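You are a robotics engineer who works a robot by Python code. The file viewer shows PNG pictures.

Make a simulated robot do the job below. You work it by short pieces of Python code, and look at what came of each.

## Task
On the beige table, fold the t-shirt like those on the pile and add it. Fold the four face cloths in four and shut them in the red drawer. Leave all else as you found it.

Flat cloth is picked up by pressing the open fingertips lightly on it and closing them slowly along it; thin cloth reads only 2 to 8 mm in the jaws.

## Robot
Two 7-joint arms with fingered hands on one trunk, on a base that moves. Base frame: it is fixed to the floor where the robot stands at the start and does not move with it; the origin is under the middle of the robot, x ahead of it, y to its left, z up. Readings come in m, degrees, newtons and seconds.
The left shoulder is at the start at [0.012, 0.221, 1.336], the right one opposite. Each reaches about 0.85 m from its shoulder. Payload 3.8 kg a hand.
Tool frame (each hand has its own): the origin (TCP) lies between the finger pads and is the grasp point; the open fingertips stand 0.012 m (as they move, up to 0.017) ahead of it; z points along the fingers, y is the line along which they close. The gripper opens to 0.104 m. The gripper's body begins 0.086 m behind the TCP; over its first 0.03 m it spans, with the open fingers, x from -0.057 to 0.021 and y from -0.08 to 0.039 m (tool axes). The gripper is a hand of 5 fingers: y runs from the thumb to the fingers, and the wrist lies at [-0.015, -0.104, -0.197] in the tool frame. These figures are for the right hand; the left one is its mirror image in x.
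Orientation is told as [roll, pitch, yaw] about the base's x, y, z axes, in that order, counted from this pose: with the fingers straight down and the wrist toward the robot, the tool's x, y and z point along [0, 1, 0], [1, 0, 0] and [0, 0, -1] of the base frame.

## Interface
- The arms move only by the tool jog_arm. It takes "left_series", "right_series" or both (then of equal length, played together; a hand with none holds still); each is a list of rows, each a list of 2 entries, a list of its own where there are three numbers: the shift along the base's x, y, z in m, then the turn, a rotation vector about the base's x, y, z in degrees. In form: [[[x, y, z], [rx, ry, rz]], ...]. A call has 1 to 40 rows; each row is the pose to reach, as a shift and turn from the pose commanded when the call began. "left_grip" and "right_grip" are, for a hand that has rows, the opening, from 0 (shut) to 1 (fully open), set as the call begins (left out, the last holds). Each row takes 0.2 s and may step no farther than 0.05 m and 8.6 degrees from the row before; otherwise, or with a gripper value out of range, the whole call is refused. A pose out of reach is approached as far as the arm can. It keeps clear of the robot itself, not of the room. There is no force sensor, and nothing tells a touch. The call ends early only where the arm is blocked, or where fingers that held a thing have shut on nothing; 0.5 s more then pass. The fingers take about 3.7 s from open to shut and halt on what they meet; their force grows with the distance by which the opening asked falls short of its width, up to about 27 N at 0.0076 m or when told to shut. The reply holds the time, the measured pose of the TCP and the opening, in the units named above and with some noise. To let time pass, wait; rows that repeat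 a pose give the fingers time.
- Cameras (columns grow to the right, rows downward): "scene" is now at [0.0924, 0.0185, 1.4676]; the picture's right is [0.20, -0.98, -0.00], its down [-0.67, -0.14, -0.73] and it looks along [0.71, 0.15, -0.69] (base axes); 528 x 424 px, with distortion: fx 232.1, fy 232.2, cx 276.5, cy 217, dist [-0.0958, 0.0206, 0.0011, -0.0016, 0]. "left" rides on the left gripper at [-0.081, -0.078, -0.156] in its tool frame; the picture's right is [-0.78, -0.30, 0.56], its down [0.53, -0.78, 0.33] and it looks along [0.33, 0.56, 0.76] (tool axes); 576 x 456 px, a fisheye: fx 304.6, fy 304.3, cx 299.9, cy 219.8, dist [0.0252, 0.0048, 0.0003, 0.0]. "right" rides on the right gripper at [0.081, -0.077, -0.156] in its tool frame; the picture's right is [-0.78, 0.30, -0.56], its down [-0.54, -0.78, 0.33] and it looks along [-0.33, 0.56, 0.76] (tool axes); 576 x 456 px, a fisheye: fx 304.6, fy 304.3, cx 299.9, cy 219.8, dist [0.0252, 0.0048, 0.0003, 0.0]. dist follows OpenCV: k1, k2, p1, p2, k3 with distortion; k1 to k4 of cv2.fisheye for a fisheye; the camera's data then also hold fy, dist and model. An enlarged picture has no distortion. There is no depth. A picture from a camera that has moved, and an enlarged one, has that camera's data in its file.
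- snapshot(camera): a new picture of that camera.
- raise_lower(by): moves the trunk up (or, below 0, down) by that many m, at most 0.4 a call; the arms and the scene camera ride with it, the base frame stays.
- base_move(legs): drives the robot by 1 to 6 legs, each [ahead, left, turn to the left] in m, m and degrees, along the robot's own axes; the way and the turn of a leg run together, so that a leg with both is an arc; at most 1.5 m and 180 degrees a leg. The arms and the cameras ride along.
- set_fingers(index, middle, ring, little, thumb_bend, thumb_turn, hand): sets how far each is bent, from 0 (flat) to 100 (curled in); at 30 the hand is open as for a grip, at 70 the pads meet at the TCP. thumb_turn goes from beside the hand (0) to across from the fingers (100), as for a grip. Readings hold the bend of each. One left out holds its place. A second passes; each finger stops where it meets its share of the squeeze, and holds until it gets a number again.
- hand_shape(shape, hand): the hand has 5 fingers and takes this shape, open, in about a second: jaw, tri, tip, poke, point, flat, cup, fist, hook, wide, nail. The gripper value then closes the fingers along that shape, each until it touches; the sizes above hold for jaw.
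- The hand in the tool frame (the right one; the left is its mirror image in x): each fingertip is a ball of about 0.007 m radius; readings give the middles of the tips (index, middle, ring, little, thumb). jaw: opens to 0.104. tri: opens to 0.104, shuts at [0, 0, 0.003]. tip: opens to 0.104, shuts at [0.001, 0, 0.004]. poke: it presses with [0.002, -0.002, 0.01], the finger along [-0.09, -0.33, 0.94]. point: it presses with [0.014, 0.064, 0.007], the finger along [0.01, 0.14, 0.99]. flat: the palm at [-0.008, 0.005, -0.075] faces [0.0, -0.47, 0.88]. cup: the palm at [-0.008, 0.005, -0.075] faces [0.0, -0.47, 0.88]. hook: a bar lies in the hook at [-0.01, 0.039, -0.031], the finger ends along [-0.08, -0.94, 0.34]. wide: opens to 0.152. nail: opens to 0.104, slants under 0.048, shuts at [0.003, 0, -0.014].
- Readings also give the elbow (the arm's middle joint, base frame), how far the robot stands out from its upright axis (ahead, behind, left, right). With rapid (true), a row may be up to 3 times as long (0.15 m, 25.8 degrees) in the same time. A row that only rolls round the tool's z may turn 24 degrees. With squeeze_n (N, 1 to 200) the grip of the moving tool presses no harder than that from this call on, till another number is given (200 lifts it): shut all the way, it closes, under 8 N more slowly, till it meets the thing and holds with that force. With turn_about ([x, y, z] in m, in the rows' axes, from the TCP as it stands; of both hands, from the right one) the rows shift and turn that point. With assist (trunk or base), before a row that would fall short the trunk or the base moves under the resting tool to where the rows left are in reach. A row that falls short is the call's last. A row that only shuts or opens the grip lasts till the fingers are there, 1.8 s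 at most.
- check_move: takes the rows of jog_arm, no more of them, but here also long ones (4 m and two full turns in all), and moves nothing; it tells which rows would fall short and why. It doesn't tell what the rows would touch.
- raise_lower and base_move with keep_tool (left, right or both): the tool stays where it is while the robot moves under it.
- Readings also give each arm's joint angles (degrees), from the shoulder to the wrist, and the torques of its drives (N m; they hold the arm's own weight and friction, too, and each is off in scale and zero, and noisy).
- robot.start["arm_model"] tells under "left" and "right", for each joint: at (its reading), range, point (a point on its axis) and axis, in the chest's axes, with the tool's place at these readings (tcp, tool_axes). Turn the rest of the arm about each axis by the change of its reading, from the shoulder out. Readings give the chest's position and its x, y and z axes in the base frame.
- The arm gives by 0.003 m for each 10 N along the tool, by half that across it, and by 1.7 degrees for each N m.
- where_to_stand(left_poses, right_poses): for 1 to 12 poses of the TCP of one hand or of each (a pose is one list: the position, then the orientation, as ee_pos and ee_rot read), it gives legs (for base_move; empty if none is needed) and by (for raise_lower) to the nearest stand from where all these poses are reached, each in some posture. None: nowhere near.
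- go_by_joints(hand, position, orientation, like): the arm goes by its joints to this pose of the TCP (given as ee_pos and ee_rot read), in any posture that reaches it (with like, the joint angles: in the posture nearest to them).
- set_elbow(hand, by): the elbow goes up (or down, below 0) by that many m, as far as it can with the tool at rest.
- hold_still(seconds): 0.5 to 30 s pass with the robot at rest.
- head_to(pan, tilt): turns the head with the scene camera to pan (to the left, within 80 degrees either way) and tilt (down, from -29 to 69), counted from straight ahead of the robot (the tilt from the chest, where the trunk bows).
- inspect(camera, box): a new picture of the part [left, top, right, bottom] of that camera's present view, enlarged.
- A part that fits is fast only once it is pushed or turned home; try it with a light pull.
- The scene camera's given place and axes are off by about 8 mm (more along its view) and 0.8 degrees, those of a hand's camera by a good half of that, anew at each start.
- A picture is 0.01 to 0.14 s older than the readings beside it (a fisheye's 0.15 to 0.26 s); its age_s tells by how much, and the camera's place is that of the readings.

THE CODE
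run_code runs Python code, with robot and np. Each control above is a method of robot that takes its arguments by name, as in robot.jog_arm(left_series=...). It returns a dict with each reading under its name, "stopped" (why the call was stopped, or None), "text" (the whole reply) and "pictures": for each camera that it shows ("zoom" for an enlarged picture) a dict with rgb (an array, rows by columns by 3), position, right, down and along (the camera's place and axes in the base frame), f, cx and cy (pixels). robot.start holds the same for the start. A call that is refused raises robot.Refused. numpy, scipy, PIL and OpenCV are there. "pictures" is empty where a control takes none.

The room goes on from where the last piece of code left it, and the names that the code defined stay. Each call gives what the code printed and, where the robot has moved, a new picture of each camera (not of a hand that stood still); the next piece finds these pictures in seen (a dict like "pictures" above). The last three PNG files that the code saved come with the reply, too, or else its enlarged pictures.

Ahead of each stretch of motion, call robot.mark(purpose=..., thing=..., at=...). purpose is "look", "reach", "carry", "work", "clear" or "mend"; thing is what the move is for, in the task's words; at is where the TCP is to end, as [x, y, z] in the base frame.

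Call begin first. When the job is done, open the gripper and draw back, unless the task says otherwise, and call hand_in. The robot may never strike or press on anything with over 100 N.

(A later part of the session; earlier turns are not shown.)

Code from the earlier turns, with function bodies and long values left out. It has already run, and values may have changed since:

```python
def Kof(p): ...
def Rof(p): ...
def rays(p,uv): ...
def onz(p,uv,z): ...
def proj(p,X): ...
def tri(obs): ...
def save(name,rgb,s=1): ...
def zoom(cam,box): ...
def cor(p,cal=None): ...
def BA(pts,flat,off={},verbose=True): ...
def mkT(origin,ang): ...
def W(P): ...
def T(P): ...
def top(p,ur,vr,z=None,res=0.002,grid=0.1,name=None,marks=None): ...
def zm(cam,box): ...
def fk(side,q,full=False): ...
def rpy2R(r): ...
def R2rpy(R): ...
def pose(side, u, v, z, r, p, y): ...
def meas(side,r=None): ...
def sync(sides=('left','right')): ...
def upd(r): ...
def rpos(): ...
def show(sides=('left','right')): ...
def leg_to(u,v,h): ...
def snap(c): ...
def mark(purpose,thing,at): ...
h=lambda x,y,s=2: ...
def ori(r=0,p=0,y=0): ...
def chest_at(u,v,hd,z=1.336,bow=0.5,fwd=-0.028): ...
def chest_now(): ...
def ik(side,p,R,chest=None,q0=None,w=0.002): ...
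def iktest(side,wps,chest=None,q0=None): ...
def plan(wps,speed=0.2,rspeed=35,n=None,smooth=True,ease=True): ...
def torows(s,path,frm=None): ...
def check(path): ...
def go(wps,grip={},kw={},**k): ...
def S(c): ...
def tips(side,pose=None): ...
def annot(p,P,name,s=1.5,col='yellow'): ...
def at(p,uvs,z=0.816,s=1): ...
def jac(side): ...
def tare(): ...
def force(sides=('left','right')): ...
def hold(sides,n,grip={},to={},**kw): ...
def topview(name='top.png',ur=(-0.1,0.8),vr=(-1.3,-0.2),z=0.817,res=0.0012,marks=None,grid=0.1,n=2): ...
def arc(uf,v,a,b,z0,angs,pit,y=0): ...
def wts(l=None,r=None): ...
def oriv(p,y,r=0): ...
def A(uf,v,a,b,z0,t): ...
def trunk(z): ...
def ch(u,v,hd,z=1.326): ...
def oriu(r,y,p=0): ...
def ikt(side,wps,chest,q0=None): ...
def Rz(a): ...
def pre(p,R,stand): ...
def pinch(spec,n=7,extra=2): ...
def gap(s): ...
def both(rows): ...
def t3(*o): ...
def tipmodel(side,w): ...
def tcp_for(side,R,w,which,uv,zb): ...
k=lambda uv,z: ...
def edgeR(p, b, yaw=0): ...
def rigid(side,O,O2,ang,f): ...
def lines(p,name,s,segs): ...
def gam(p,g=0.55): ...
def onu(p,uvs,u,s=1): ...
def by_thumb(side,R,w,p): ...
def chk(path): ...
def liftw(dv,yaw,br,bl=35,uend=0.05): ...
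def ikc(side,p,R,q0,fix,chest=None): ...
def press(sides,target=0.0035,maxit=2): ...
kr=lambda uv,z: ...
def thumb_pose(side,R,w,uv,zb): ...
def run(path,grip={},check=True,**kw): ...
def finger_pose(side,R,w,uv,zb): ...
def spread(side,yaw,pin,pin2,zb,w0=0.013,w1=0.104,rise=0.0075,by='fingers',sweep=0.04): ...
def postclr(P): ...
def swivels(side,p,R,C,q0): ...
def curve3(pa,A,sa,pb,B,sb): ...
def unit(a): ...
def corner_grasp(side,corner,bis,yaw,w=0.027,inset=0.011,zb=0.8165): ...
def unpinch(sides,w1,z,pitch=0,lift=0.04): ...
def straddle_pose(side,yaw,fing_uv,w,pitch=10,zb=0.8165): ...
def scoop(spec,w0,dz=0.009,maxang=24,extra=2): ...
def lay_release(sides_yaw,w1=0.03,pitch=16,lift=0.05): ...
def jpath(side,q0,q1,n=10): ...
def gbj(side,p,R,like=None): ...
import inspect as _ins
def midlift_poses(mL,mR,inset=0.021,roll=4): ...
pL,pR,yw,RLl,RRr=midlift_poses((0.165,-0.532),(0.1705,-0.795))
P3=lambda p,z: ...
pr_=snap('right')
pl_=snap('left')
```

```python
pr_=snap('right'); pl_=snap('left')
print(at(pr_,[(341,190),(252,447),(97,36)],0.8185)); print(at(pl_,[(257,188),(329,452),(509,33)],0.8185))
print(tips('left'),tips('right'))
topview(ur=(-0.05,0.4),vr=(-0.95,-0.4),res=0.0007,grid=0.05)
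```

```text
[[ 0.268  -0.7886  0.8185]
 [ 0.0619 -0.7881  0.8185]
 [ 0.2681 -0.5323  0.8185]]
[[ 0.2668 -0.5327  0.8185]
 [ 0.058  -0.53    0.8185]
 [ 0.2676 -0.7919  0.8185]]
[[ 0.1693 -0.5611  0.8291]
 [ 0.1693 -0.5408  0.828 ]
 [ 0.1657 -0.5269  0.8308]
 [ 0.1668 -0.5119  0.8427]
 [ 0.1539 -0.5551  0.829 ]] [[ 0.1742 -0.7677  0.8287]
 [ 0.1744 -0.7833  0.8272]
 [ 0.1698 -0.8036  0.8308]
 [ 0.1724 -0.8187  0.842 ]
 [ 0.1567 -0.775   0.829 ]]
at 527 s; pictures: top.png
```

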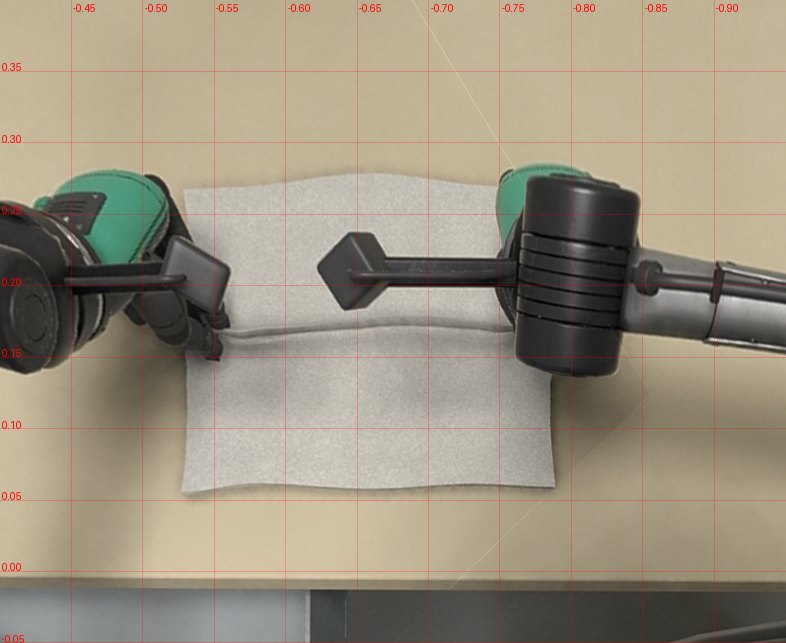

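```python
def two(du,z,pitch,spread=0.001,roll=4):
    return (np.array([pL[0]+du,pL[1]+spread,z]),ori(-roll,pitch,yw)),(np.array([pR[0]+du,pR[1]-spread,z]),ori(roll,pitch,yw))
ws=[two(0,0.86,0),two(-0.015,0.915,3),two(-0.04,0.95,8)]
path=plan({'left':[a for a,b in ws],'right':[b for a,b in ws]},speed=0.1)
print(len(path['left']),chk(path))
mark('work','white face cloth',ws[-1][0][0])
r=run(path)
print(gap('left'),gap('right')); show()
z=zm('scene',[240,140,400,280]); save('z.png',z['rgb'],1.5)
```

```text
8 ['every row is in reach']
[14.  11.8  8.2] [17.6 16.2 12.4]
t 528.8 robot [-0.2489 -0.8604 15.1839] chest [-0.268  -0.8645  1.2764] bow 1.9 out [0.5, 0.37, 0.49, 0.38]
left [ 0.1251 -0.5523  0.9502] [-3.6  7.9  1.3] w 0.0 err [-0.4 -0.3  0.2] q [18.0, 43.3, -22.8, 117.5, 40.9, -80.8, 23.3] elbow [-0.255 -0.433  1.071]
right [ 0.1304 -0.7764  0.9507] [4.1 7.9 1.1] w 0.0 err [ 0.3 -1.3  0.7] q [36.9, 25.1, -59.4, 119.9, 16.3, -103.7, 79.0] elbow [ 0.021  -1.1189  1.0591]
at 529 s; pictures: scene, right, left, z.png
```

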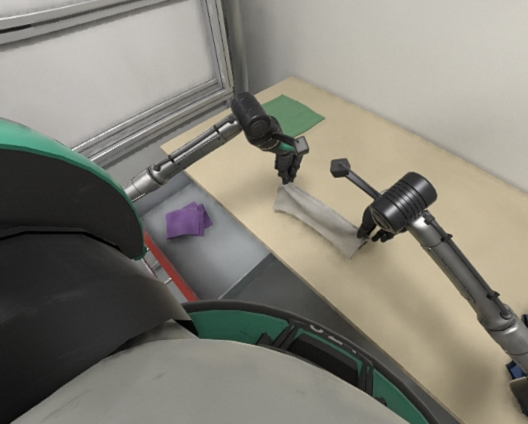

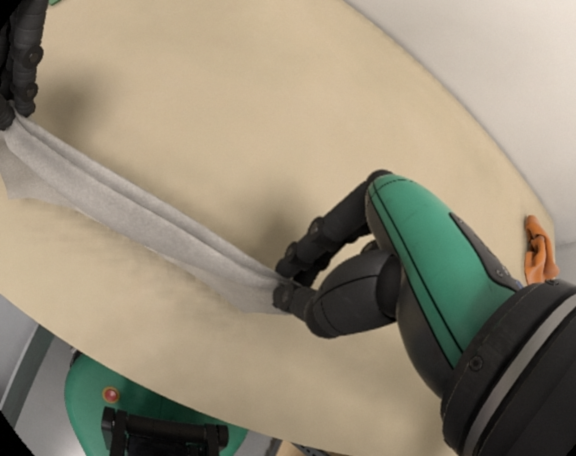

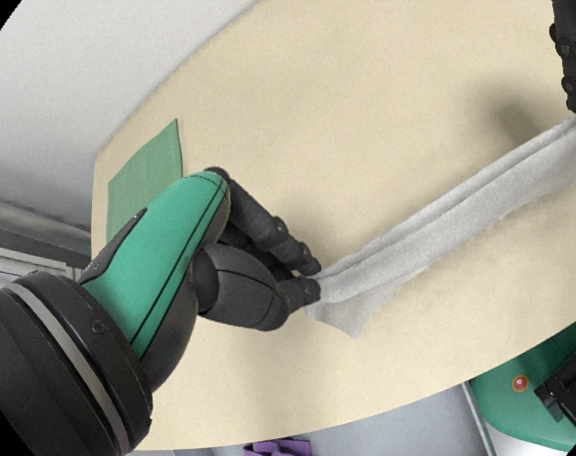

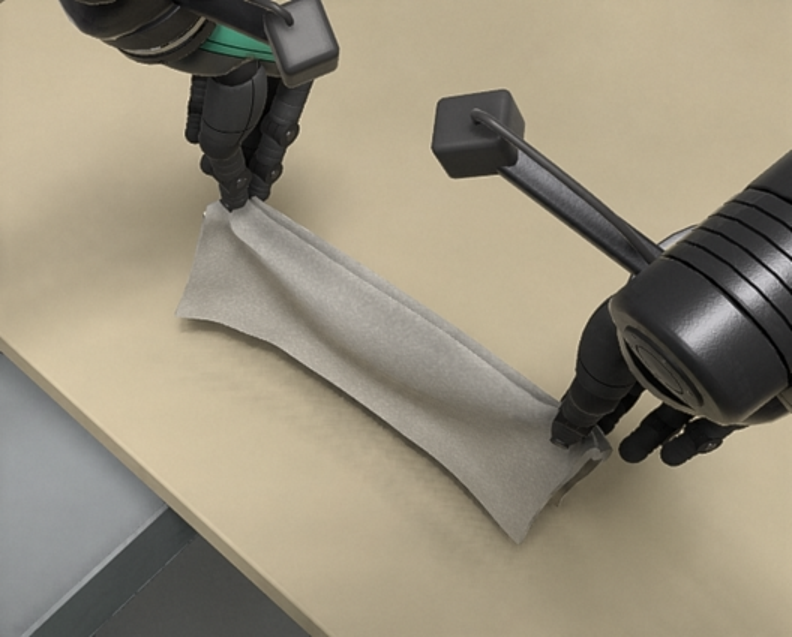

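```python
ws=[two(-0.032,0.926,10),two(0.0,0.90,13),two(0.045,0.868,16),two(0.09,0.845,19),two(0.115,0.838,20)]
path=plan({'left':[a for a,b in ws],'right':[b for a,b in ws]},speed=0.1)
print(len(path['left']),chk(path))
mark('work','white face cloth',ws[-1][0][0])
r=run(path)
print(gap('left'),gap('right')); show()
topview(ur=(-0.05,0.4),vr=(-0.95,-0.4),res=0.0007,grid=0.05)
```

```text
11 ['every row is in reach']
[14.   9.6  8.2] [16.8 16.4 12.4]
t 534.2 robot [-0.2489 -0.8604 15.1839] chest [-0.2679 -0.8647  1.276 ] bow 1.9 out [0.67, 0.37, 0.35, 0.36]
left [ 0.2805 -0.5529  0.8381] [-3.9 19.9  1.1] w 0.0 err [ 0.1 -0.9  0.1] q [49.9, 12.7, -36.7, 48.4, 36.8, -69.7, 3.8] elbow [-0.0782 -0.5345  1.1   ]
right [ 0.2847 -0.7769  0.8386] [ 4.1 19.8  1.3] w 0.0 err [-0.3 -1.9  0.6] q [45.6, 15.5, -53.4, 70.0, 30.0, -77.3, 56.9] elbow [ 0.0483 -1.0638  1.0789]
at 534 s; pictures: scene, right, left, top.png
```

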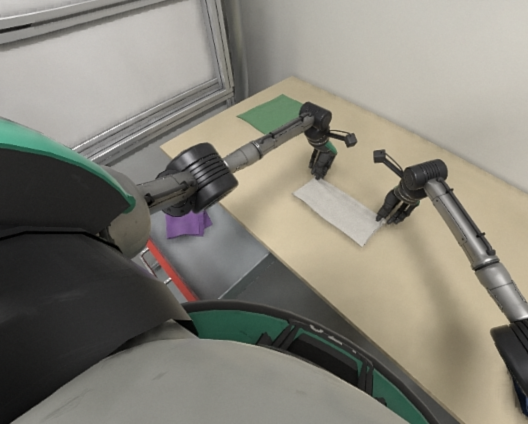

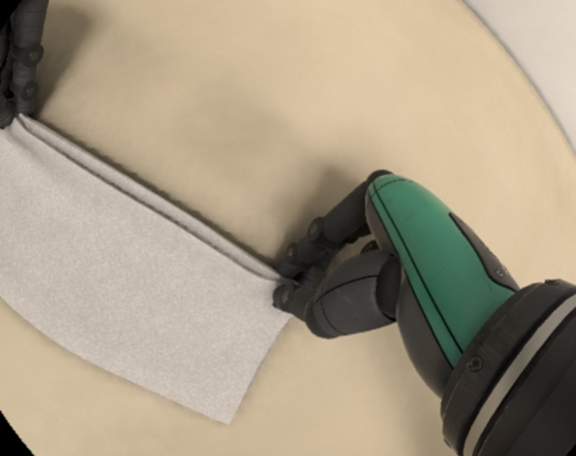

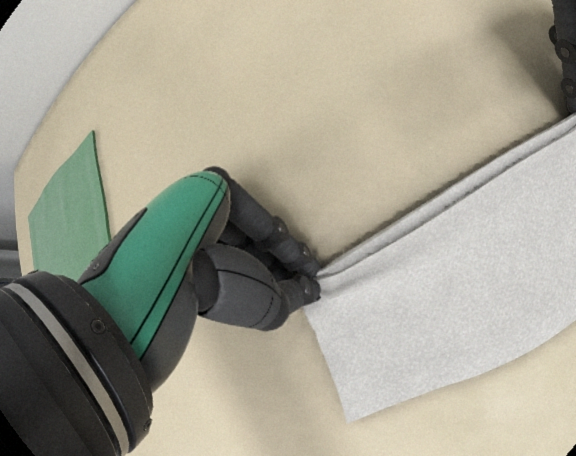

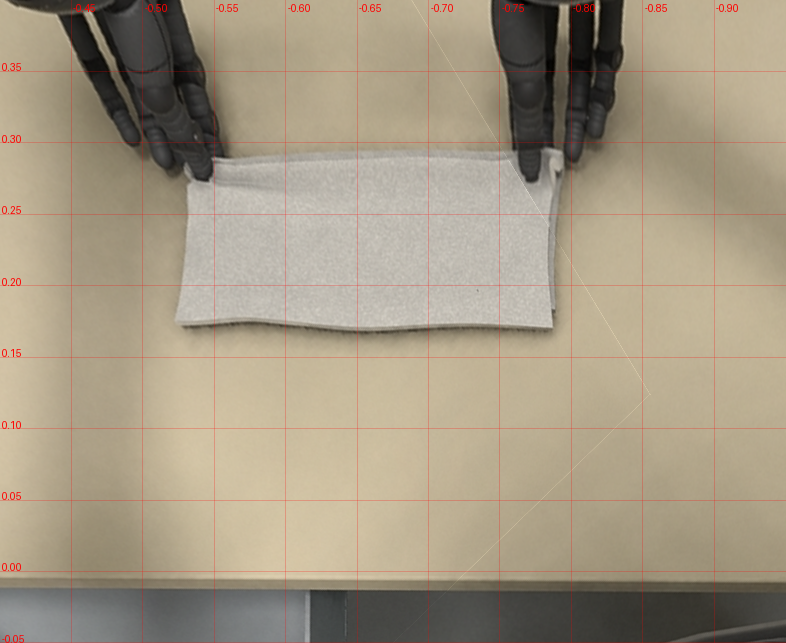

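```python
rel=[two(0.117,0.8385,19),two(0.120,0.840,18),two(0.124,0.842,17),two(0.128,0.845,16),two(0.132,0.85,14),two(0.136,0.862,11),two(0.136,0.88,7)]
pl=[a for a,b in rel]; pr=[b for a,b in rel]
path={'left':pl,'right':pr}
print(chk(path))
mark('clear','white face cloth',pl[-1][0])
r=run(path,grip={'left':0.5,'right':0.5})
show()
topview(ur=(0.05,0.4),vr=(-0.9,-0.45),res=0.0006,grid=0.05)
```

```text
['every row is in reach']
t 536.7 robot [-0.2489 -0.8604 15.1839] chest [-0.2678 -0.8646  1.2768] bow 1.9 out [0.69, 0.37, 0.37, 0.38]
left [ 0.3016 -0.5523  0.8795] [-3.8  6.9  1.2] w 0.0513 err [ 0.2 -0.3 -0.5] q [44.0, 18.3, -34.3, 65.1, 34.7, -64.6, 8.0] elbow [-0.1086 -0.5128  1.0829]
right [ 0.3062 -0.7769  0.8803] [4.3 7.2 1.2] w 0.0517 err [ 0.2 -1.9  0.3] q [45.8, 20.1, -55.9, 80.9, 21.3, -76.4, 63.6] elbow [ 0.0508 -1.0861  1.084 ]
at 537 s; pictures: scene, right, left, top.png
```

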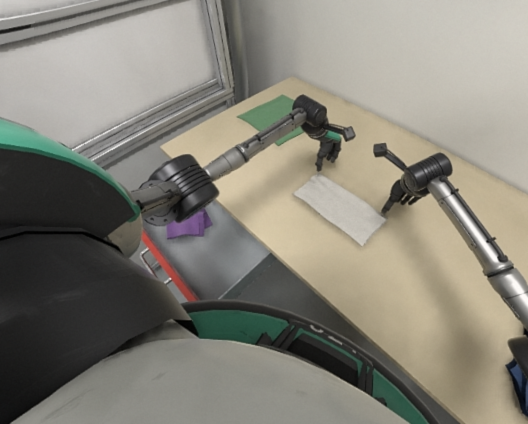

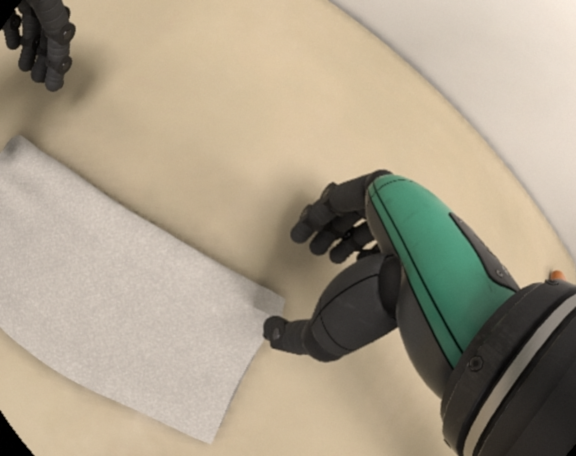

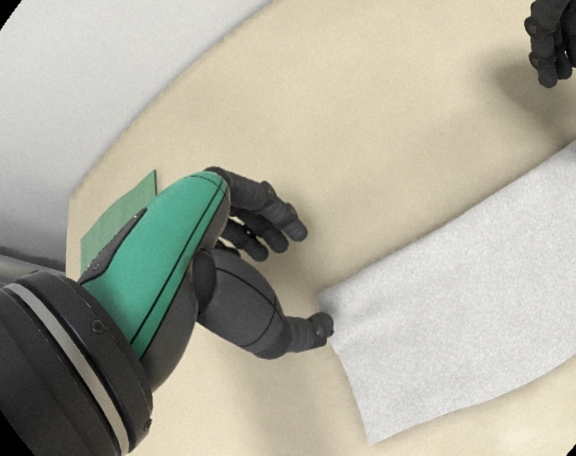

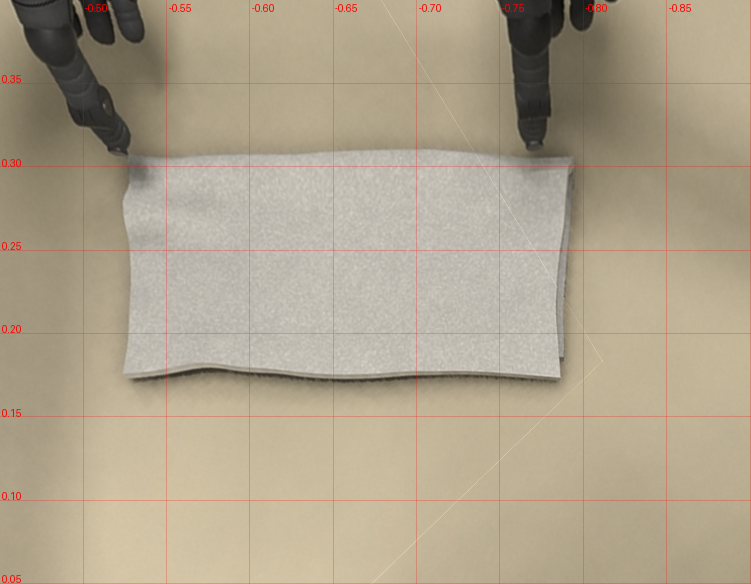

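```python
R90=ori(0,0,90)
c2=np.array([0.247,-0.661])
wL=[(np.array([0.285,-0.585,0.895]),ori(-2,3,30)),(np.array([0.255,-0.645,0.88]),ori(0,0,75)),(P3(c2,0.856),R90),(P3(c2,0.8335),R90)]
wR=[(np.array([0.315,-0.86,0.905]),ori(3,4,4)),(np.array([0.32,-0.96,0.925]),ori(1,1,8)),(np.array([0.32,-0.985,0.93]),ori(0,0,10)),(np.array([0.32,-0.99,0.93]),ori(0,0,10))]
path=plan({'left':wL,'right':wR},speed=0.18,rspeed=40)
print(len(path['left']),chk(path))
for (a_,Ra),(b_,_) in zip(path['left'],path['right']): print(np.round(a_,3),round(np.degrees(np.arctan2(Ra[1,1],Ra[0,1]))),np.round(b_,3))
```

```text
13 ['every row is in reach']
[ 0.299 -0.556  0.883] 5 [ 0.308 -0.787  0.884]
[ 0.295 -0.565  0.889] 13 [ 0.31  -0.812  0.892]
[ 0.291 -0.574  0.893] 21 [ 0.313 -0.835  0.898]
[ 0.286 -0.583  0.895] 28 [ 0.315 -0.856  0.904]
[ 0.281 -0.593  0.895] 36 [ 0.316 -0.876  0.909]
[ 0.276 -0.604  0.893] 44 [ 0.317 -0.895  0.913]
[ 0.27  -0.615  0.891] 52 [ 0.318 -0.913  0.916]
[ 0.265 -0.625  0.888] 60 [ 0.319 -0.93   0.919]
[ 0.26  -0.636  0.884] 68 [ 0.32  -0.946  0.922]
[ 0.255 -0.645  0.88 ] 75 [ 0.32  -0.961  0.925]
[ 0.249 -0.656  0.87 ] 83 [ 0.32  -0.975  0.928]
[ 0.247 -0.661  0.853] 90 [ 0.32  -0.986  0.93 ]
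[ 0.247 -0.661  0.834] 90 [ 0.32 -0.99  0.93]
at 537 s; pictures: scene
```

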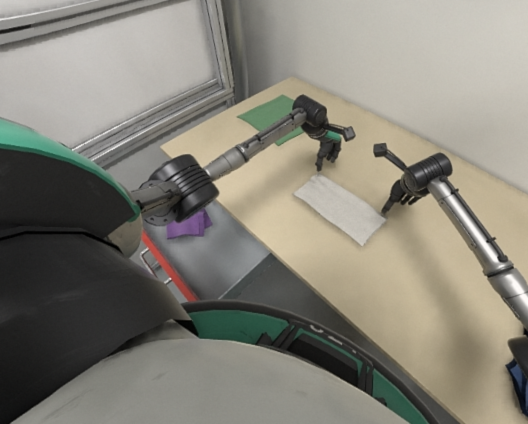

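```python
pl=path['left'][:-1]+[(P3(c2,0.841),R90),(P3(c2,0.8335),R90)]; pr=path['right']+[path['right'][-1]]
mark('reach','white face cloth',P3(c2,0.8335))
r=run({'left':pl,'right':pr},grip={'left':0.56})
show(['left']); print(tips('left'))
topview(ur=(0.05,0.4),vr=(-0.9,-0.45),res=0.0006,grid=0.05)
```

```text
t 540.1 robot [-0.2489 -0.8604 15.1839] chest [-0.2679 -0.8651  1.2765] bow 1.9 out [0.58, 0.37, 0.35, 0.54]
left [ 0.2478 -0.6614  0.8344] [ 0.1 -0.3 90.2] w 0.0573 err [ 0.8 -0.4  0.9] q [46.0, -7.2, -49.5, 48.8, -5.7, -101.4, 113.3] elbow [-0.0668 -0.6408  1.083 ]
[[ 0.2539 -0.6249  0.8302]
 [ 0.2367 -0.6263  0.8315]
 [ 0.2212 -0.6246  0.8333]
 [ 0.2064 -0.6225  0.8476]
 [ 0.2488 -0.6983  0.8311]]
at 540 s; pictures: scene, right, left, top.png
```

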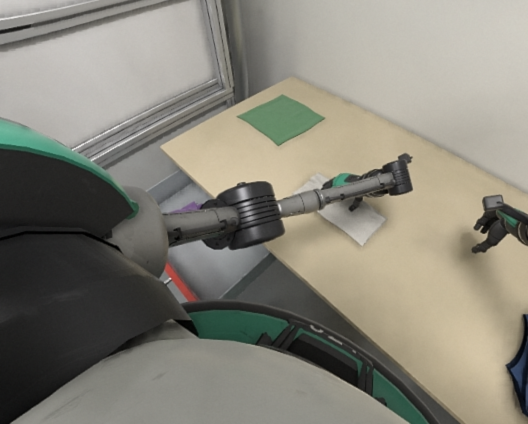

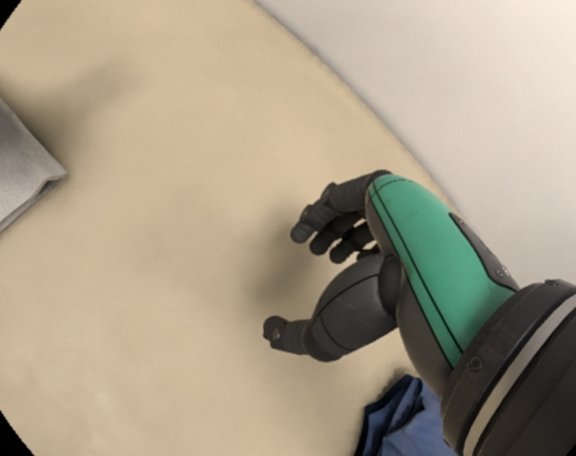

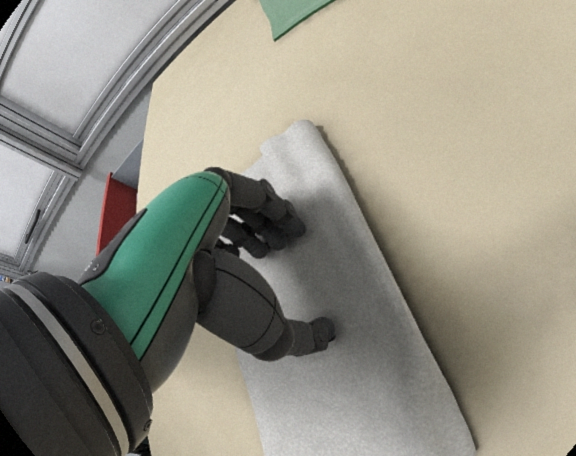

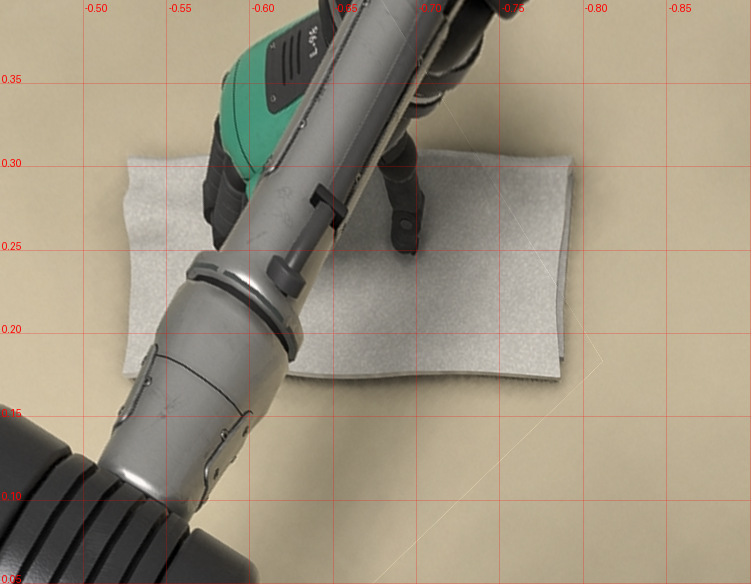

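```python
mark('work','white face cloth',P3(c2,0.8315))
r=run({'left':[(P3(c2,0.8315),R90)]*11},grip={'left':0.0})
print(gap('left')); show(['left']); print(tips('left'))
a=snap('left'); save('l.png',a['rgb'],1.5)
z=zm('scene',[280,160,400,260]); save('z.png',z['rgb'],1.5)
```

```text
[26.6 24.1 18.8]
t 542.8 robot [-0.2489 -0.8604 15.1839] chest [-0.2684 -0.8649  1.2765] bow 1.9 out [0.58, 0.37, 0.35, 0.54]
left [ 0.2485 -0.6611  0.835 ] [ 0.  -0.3 90.2] w 0.003 err [ 1.5 -0.1  3.5] q [46.2, -7.3, -49.4, 48.5, -5.7, -101.3, 113.2] elbow [-0.0658 -0.6411  1.084 ]
[[ 0.2541 -0.6527  0.8297]
 [ 0.2378 -0.6552  0.8301]
 [ 0.2211 -0.6606  0.8349]
 [ 0.2059 -0.6602  0.8472]
 [ 0.2483 -0.6793  0.8327]]
at 543 s; pictures: scene, left, l.png, z.png
```

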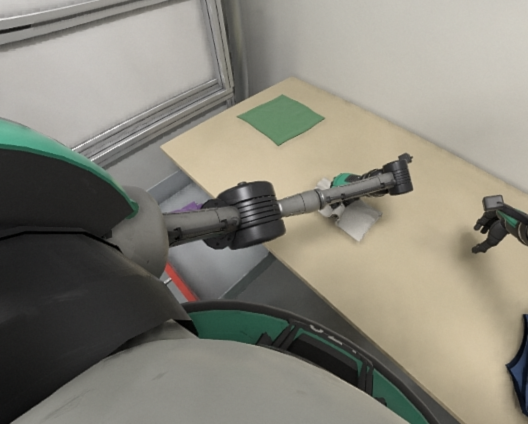

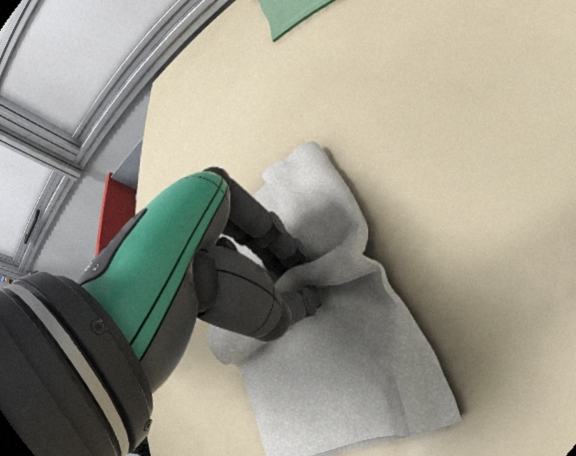

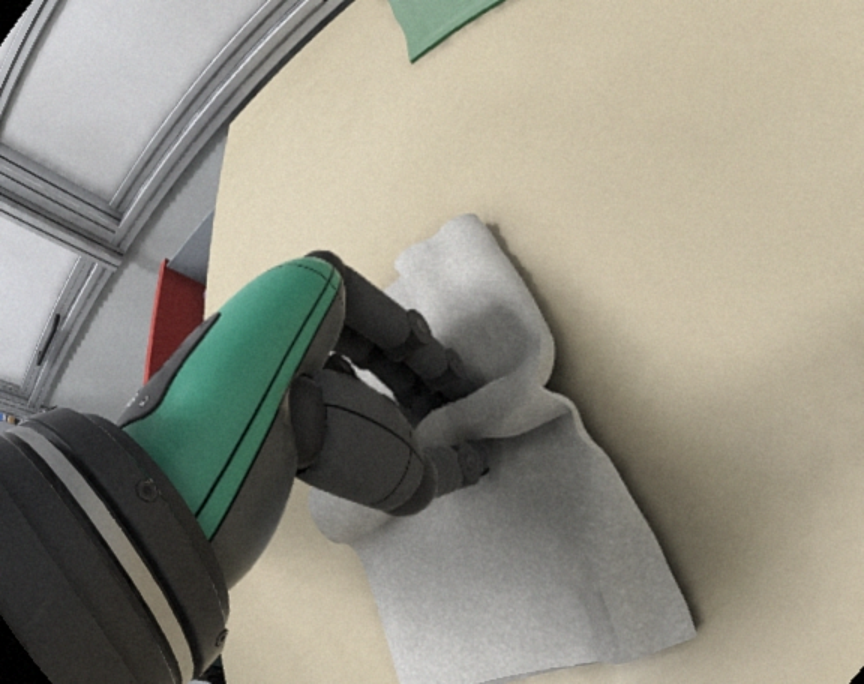

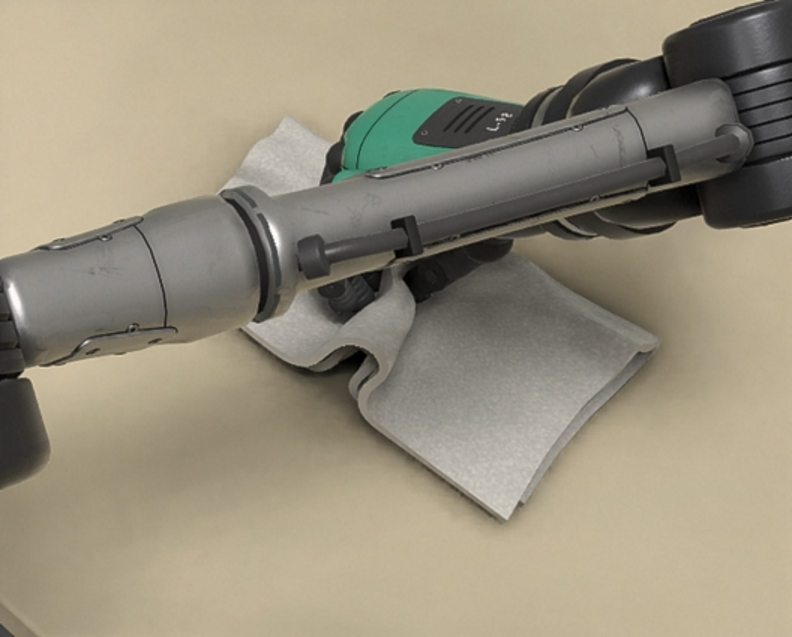

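```python
wp=[(P3(c2,0.87),R90),(np.array([0.235,-0.655,0.93]),ori(0,2,90)),(np.array([0.20,-0.63,0.965]),ori(0,6,88))]
path=plan({'left':wp},speed=0.12); print(chk(path))
mark('work','white face cloth',wp[-1][0])
r=run(path,grip={'left':0.0},squeeze_n=10)
print(gap('left')); show(['left']); print(tips('left'))
a=snap('left'); save('l.png',a['rgb'],1.5)
z=zm('scene',[250,130,390,250]); save('z.png',z['rgb'],1.5)
b=snap('right'); save('r.png',b['rgb'],1.5)
```

```text
['every row is in reach']
[20.8 19.2 17.1]
t 545.2 robot [-0.249  -0.8604 15.1839] chest [-0.2672 -0.8646  1.2759] bow 1.9 out [0.58, 0.37, 0.38, 0.54]
left [ 0.2001 -0.6297  0.9647] [ 0.4  5.7 88.2] w 0.0 err [ 0.1  0.3 -0.3] q [66.7, 21.8, -74.9, 87.9, 42.7, -115.3, 128.6] elbow [-0.0606 -0.4931  1.161 ]
[[ 0.2088 -0.6261  0.9598]
 [ 0.1893 -0.6271  0.9592]
 [ 0.1728 -0.6282  0.9647]
 [ 0.1577 -0.626   0.977 ]
 [ 0.2007 -0.6465  0.9621]]
at 546 s; pictures: scene, left, l.png, z.png, r.png
```

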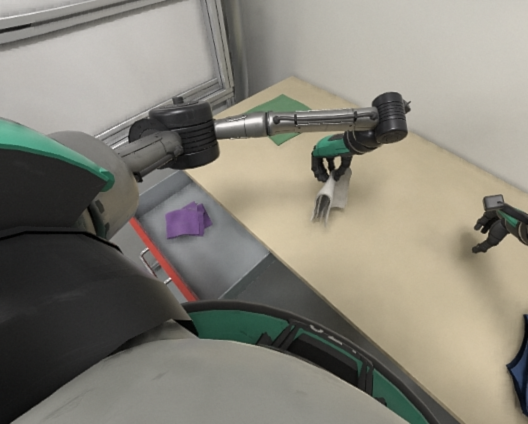

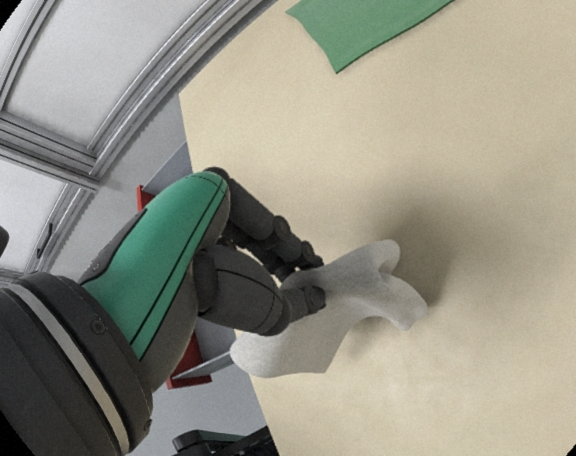

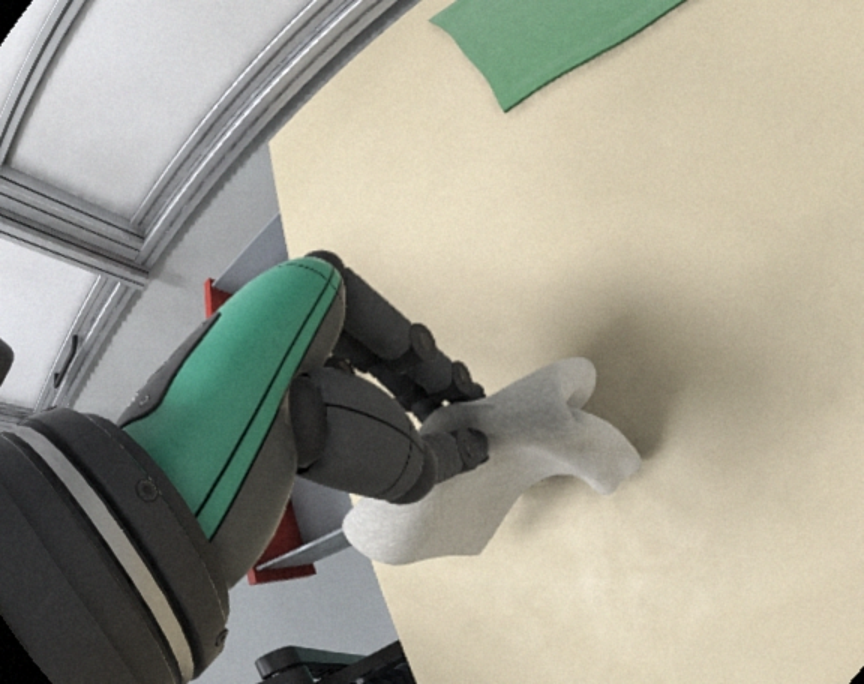

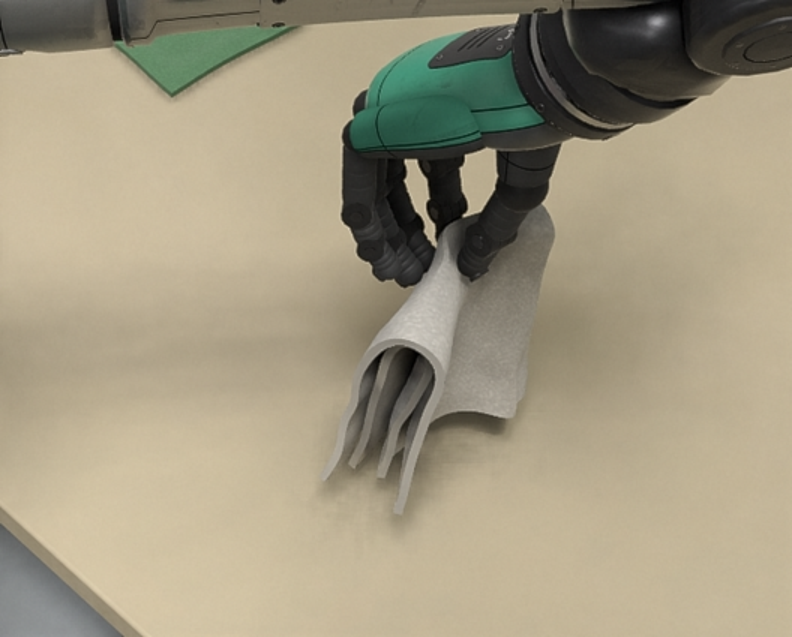

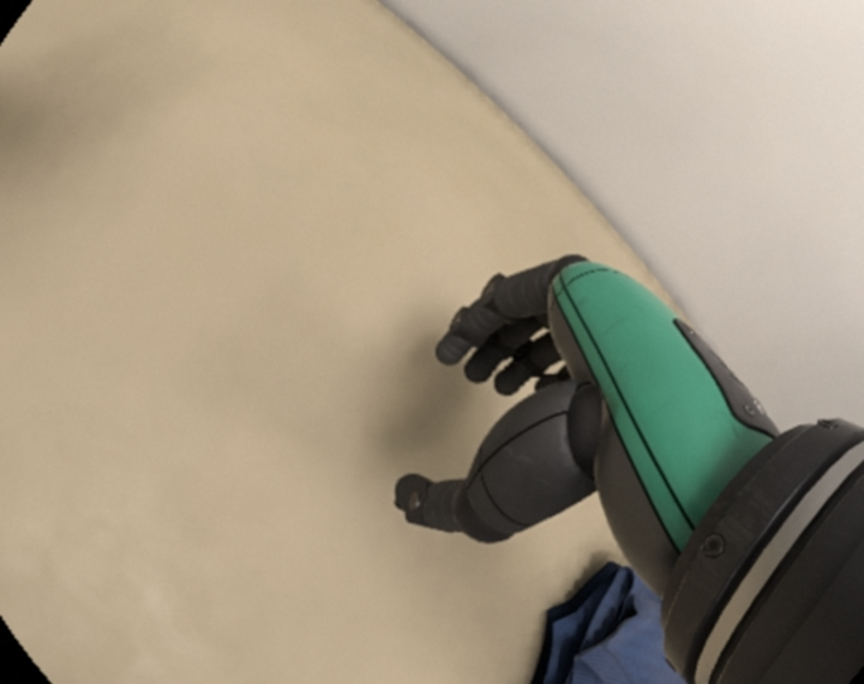

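```python
wp=[(np.array([0.10,-0.53,0.965]),ori(0,9,86)),(np.array([-0.02,-0.45,0.96]),ori(0,12,85)),(np.array([-0.10,-0.46,0.925]),ori(0,14,88)),(np.array([-0.11,-0.53,0.86]),ori(0,14,90)),(np.array([-0.11,-0.555,0.825]),ori(0,14,90))]
path=plan({'left':wp},speed=0.18); print(len(path['left']),chk(path))
print(ikt('left',wp,chest_now()))
```

```text
16 ['every row is in reach']
  l [ 0.1   -0.53   0.965] err 0mm 0deg [  60   52  -71  115   48 -110  127] elb [-0.17 -0.39  1.18] wr [ 0.08 -0.6   1.18]
  l [-0.02 -0.45  0.96] err 0mm 0deg [ 56  85 -74 134  52 -91 122] elb [-0.32 -0.35  1.25] wr [-0.04 -0.51  1.17]
  l [-0.1   -0.46   0.925] err 10mm 1deg [ 51  96 -83 141  47 -81 128] elb [-0.36 -0.36  1.28] wr [-0.11 -0.51  1.14]
  l [-0.11 -0.53  0.86] err 2mm 0deg [ 44  80 -91 141  32 -87 147] elb [-0.31 -0.35  1.22] wr [-0.12 -0.58  1.08]
  l [-0.11  -0.555  0.825] err 0mm 0deg [ 40  73 -93 137  27 -89 152] elb [-0.29 -0.36  1.18] wr [-0.12 -0.61  1.04]
[ 40.4438  72.5512 -93.287  136.6076  27.0629 -88.6362 151.8647]
at 549 s; pictures: scene
```

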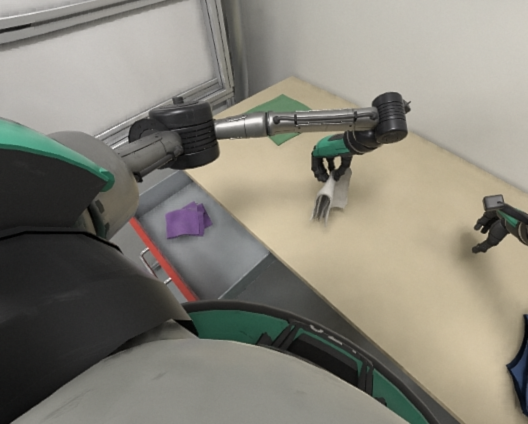

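```python
mark('carry','white face cloth',wp[-1][0])
r=run(path)
print(gap('left')); show(['left'])
a=snap('left'); save('l.png',a['rgb'],1.5)
```

```text
[20.  19.2 17.1]
t 552.2 robot [-0.2489 -0.8604 15.1839] chest [-0.2676 -0.8647  1.2765] bow 1.9 out [0.58, 0.37, 0.56, 0.54]
left [-0.1102 -0.5548  0.8247] [ 0.4 13.8 90.3] w 0.0 err [-0.2  0.2 -0.3] q [46.1, 72.0, -99.0, 136.3, 28.3, -88.4, 153.3] elbow [-0.2829 -0.361   1.187 ]
at 552 s; pictures: scene, left, l.png
```

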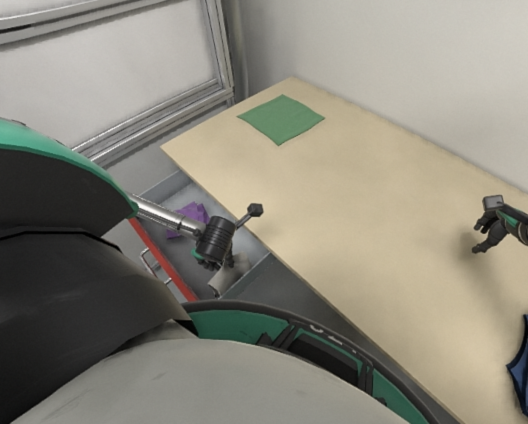

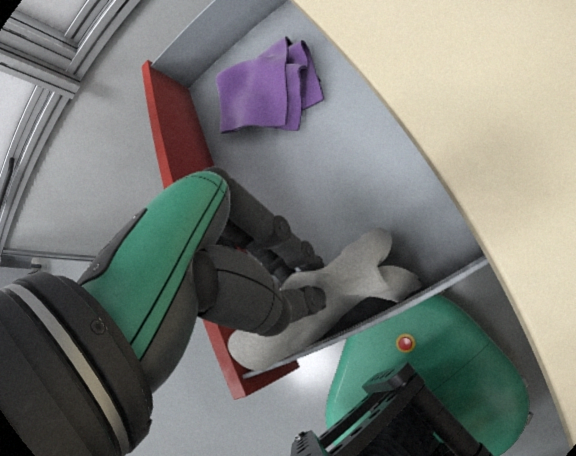

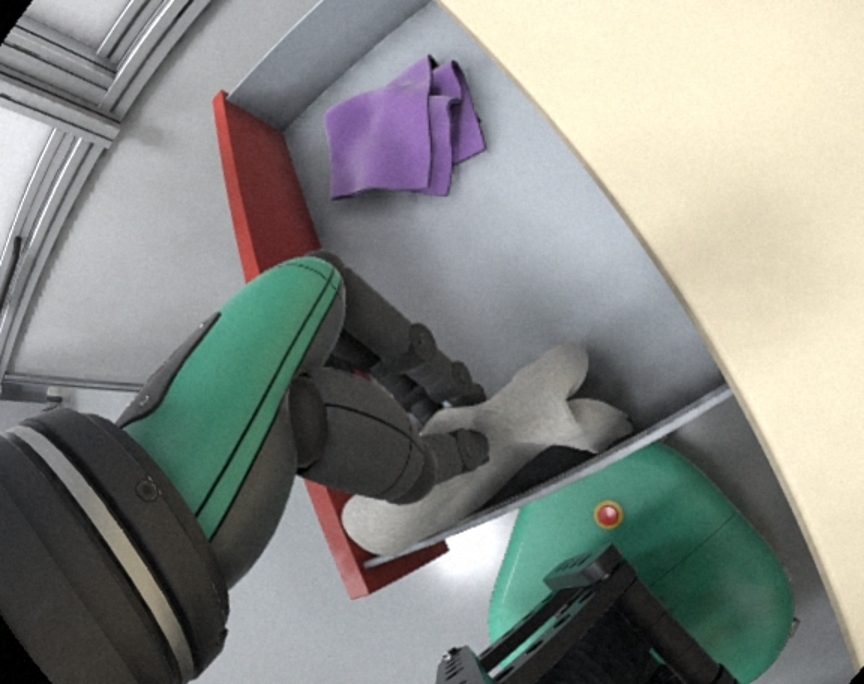

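```python
wp=[(np.array([-0.11,-0.548,0.80]),ori(0,16,90)),(np.array([-0.11,-0.52,0.772]),ori(0,20,90)),(np.array([-0.11,-0.475,0.742]),ori(0,24,90)),(np.array([-0.11,-0.425,0.72]),ori(0,27,90))]
path=plan({'left':wp},speed=0.1,rspeed=30); print(len(path['left']),chk(path))
mark('carry','white face cloth',wp[-1][0])
r=run(path)
print(gap('left')); show(['left'])
z=zm('scene',[150,190,270,300]); save('z.png',z['rgb'],1.6)
a=snap('left'); save('l.png',a['rgb'],1.5)
```

```text
10 ['every row is in reach']
[20.  19.2 17.1]
t 556.3 robot [-0.2489 -0.8604 15.1839] chest [-0.2677 -0.8646  1.2765] bow 1.9 out [0.58, 0.37, 0.57, 0.54]
left [-0.1097 -0.4256  0.7197] [ 0.1 26.8 90. ] w 0.0 err [ 0.3 -0.6 -0.3] q [41.5, 78.2, -97.6, 104.8, 43.0, -45.8, 127.5] elbow [-0.3116 -0.357   1.2051]
at 556 s; pictures: scene, left, z.png, l.png
```

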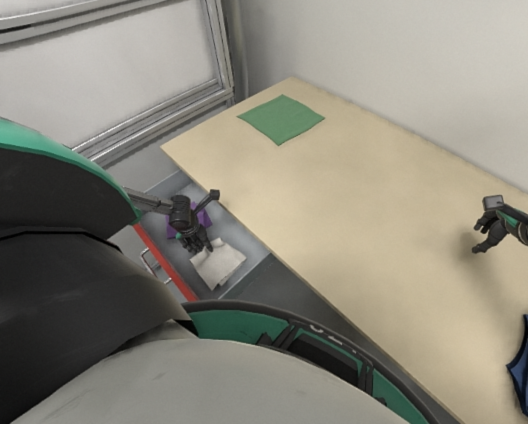

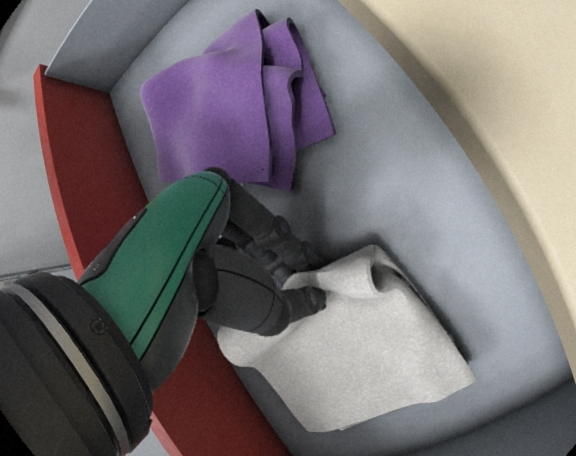

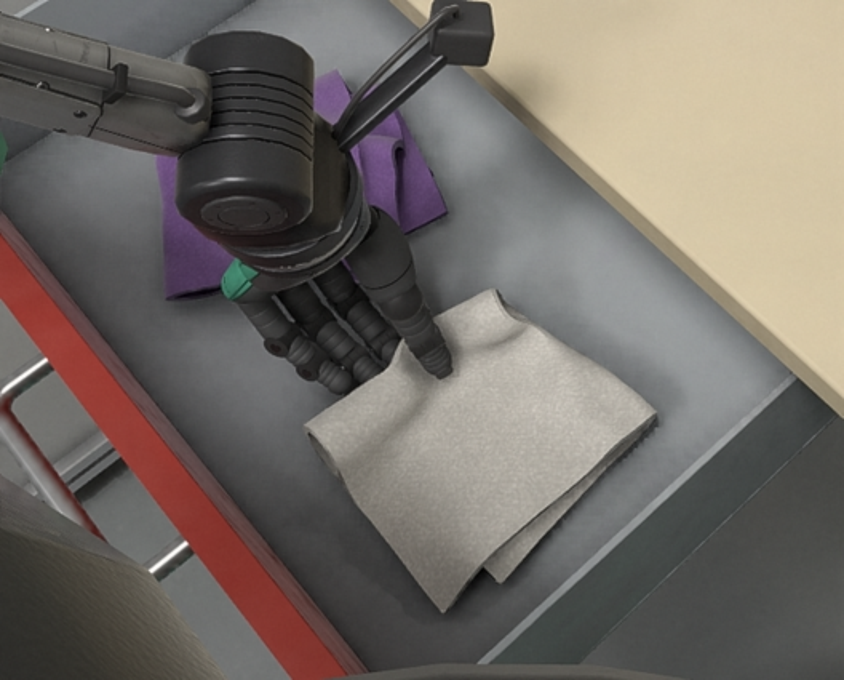

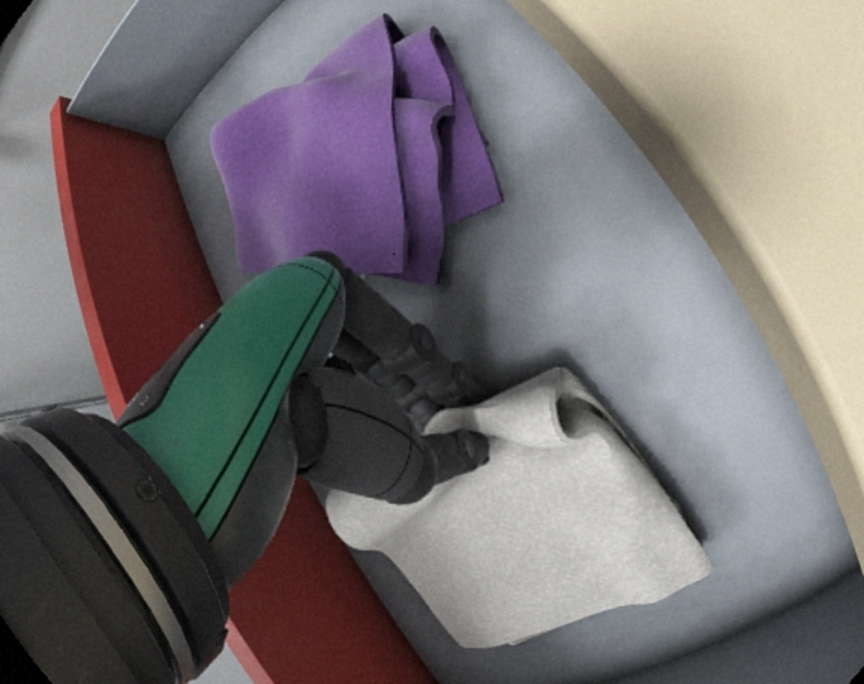

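```python
def drawer_release(u,v,z,p0=27):
    dv=[0.001,0.003,0.006,0.010,0.015,0.020,0.023,0.024,0.024]; dz=[0.002,0.004,0.007,0.010,0.015,0.026,0.048,0.078,0.11]; pp=[p0-1,p0-2,p0-4,p0-6,p0-8,p0-10,p0-12,p0-14,p0-16]
    return {'left':[(np.array([u,v+a,z+b]),ori(0,c,90)) for a,b,c in zip(dv,dz,pp)]}
path=drawer_release(-0.11,-0.425,0.72)
mark('clear','white face cloth',path['left'][-1][0])
r=run(path,grip={'left':0.5},squeeze_n=200)
show(['left'])
z=zm('scene',[150,190,270,300]); save('z.png',z['rgb'],1.6)
im=top([z],(-0.25,0.02),(-0.62,-0.14),0.705,res=0.0005,grid=0.05,name='top.png')
a=snap('left'); save('l.png',a['rgb'],1.5)
```

```text
t 558.7 robot [-0.2489 -0.8604 15.1839] chest [-0.2676 -0.8645  1.2765] bow 1.9 out [0.58, 0.37, 0.58, 0.54]
left [-0.11   -0.4015  0.8296] [ 0.2 11.  90.1] w 0.0524 err [-0.  -0.5 -0.4] q [44.8, 90.8, -91.6, 126.6, 33.0, -68.9, 133.7] elbow [-0.3499 -0.3546  1.256 ]
at 559 s; pictures: scene, left, z.png, top.png, l.png
```

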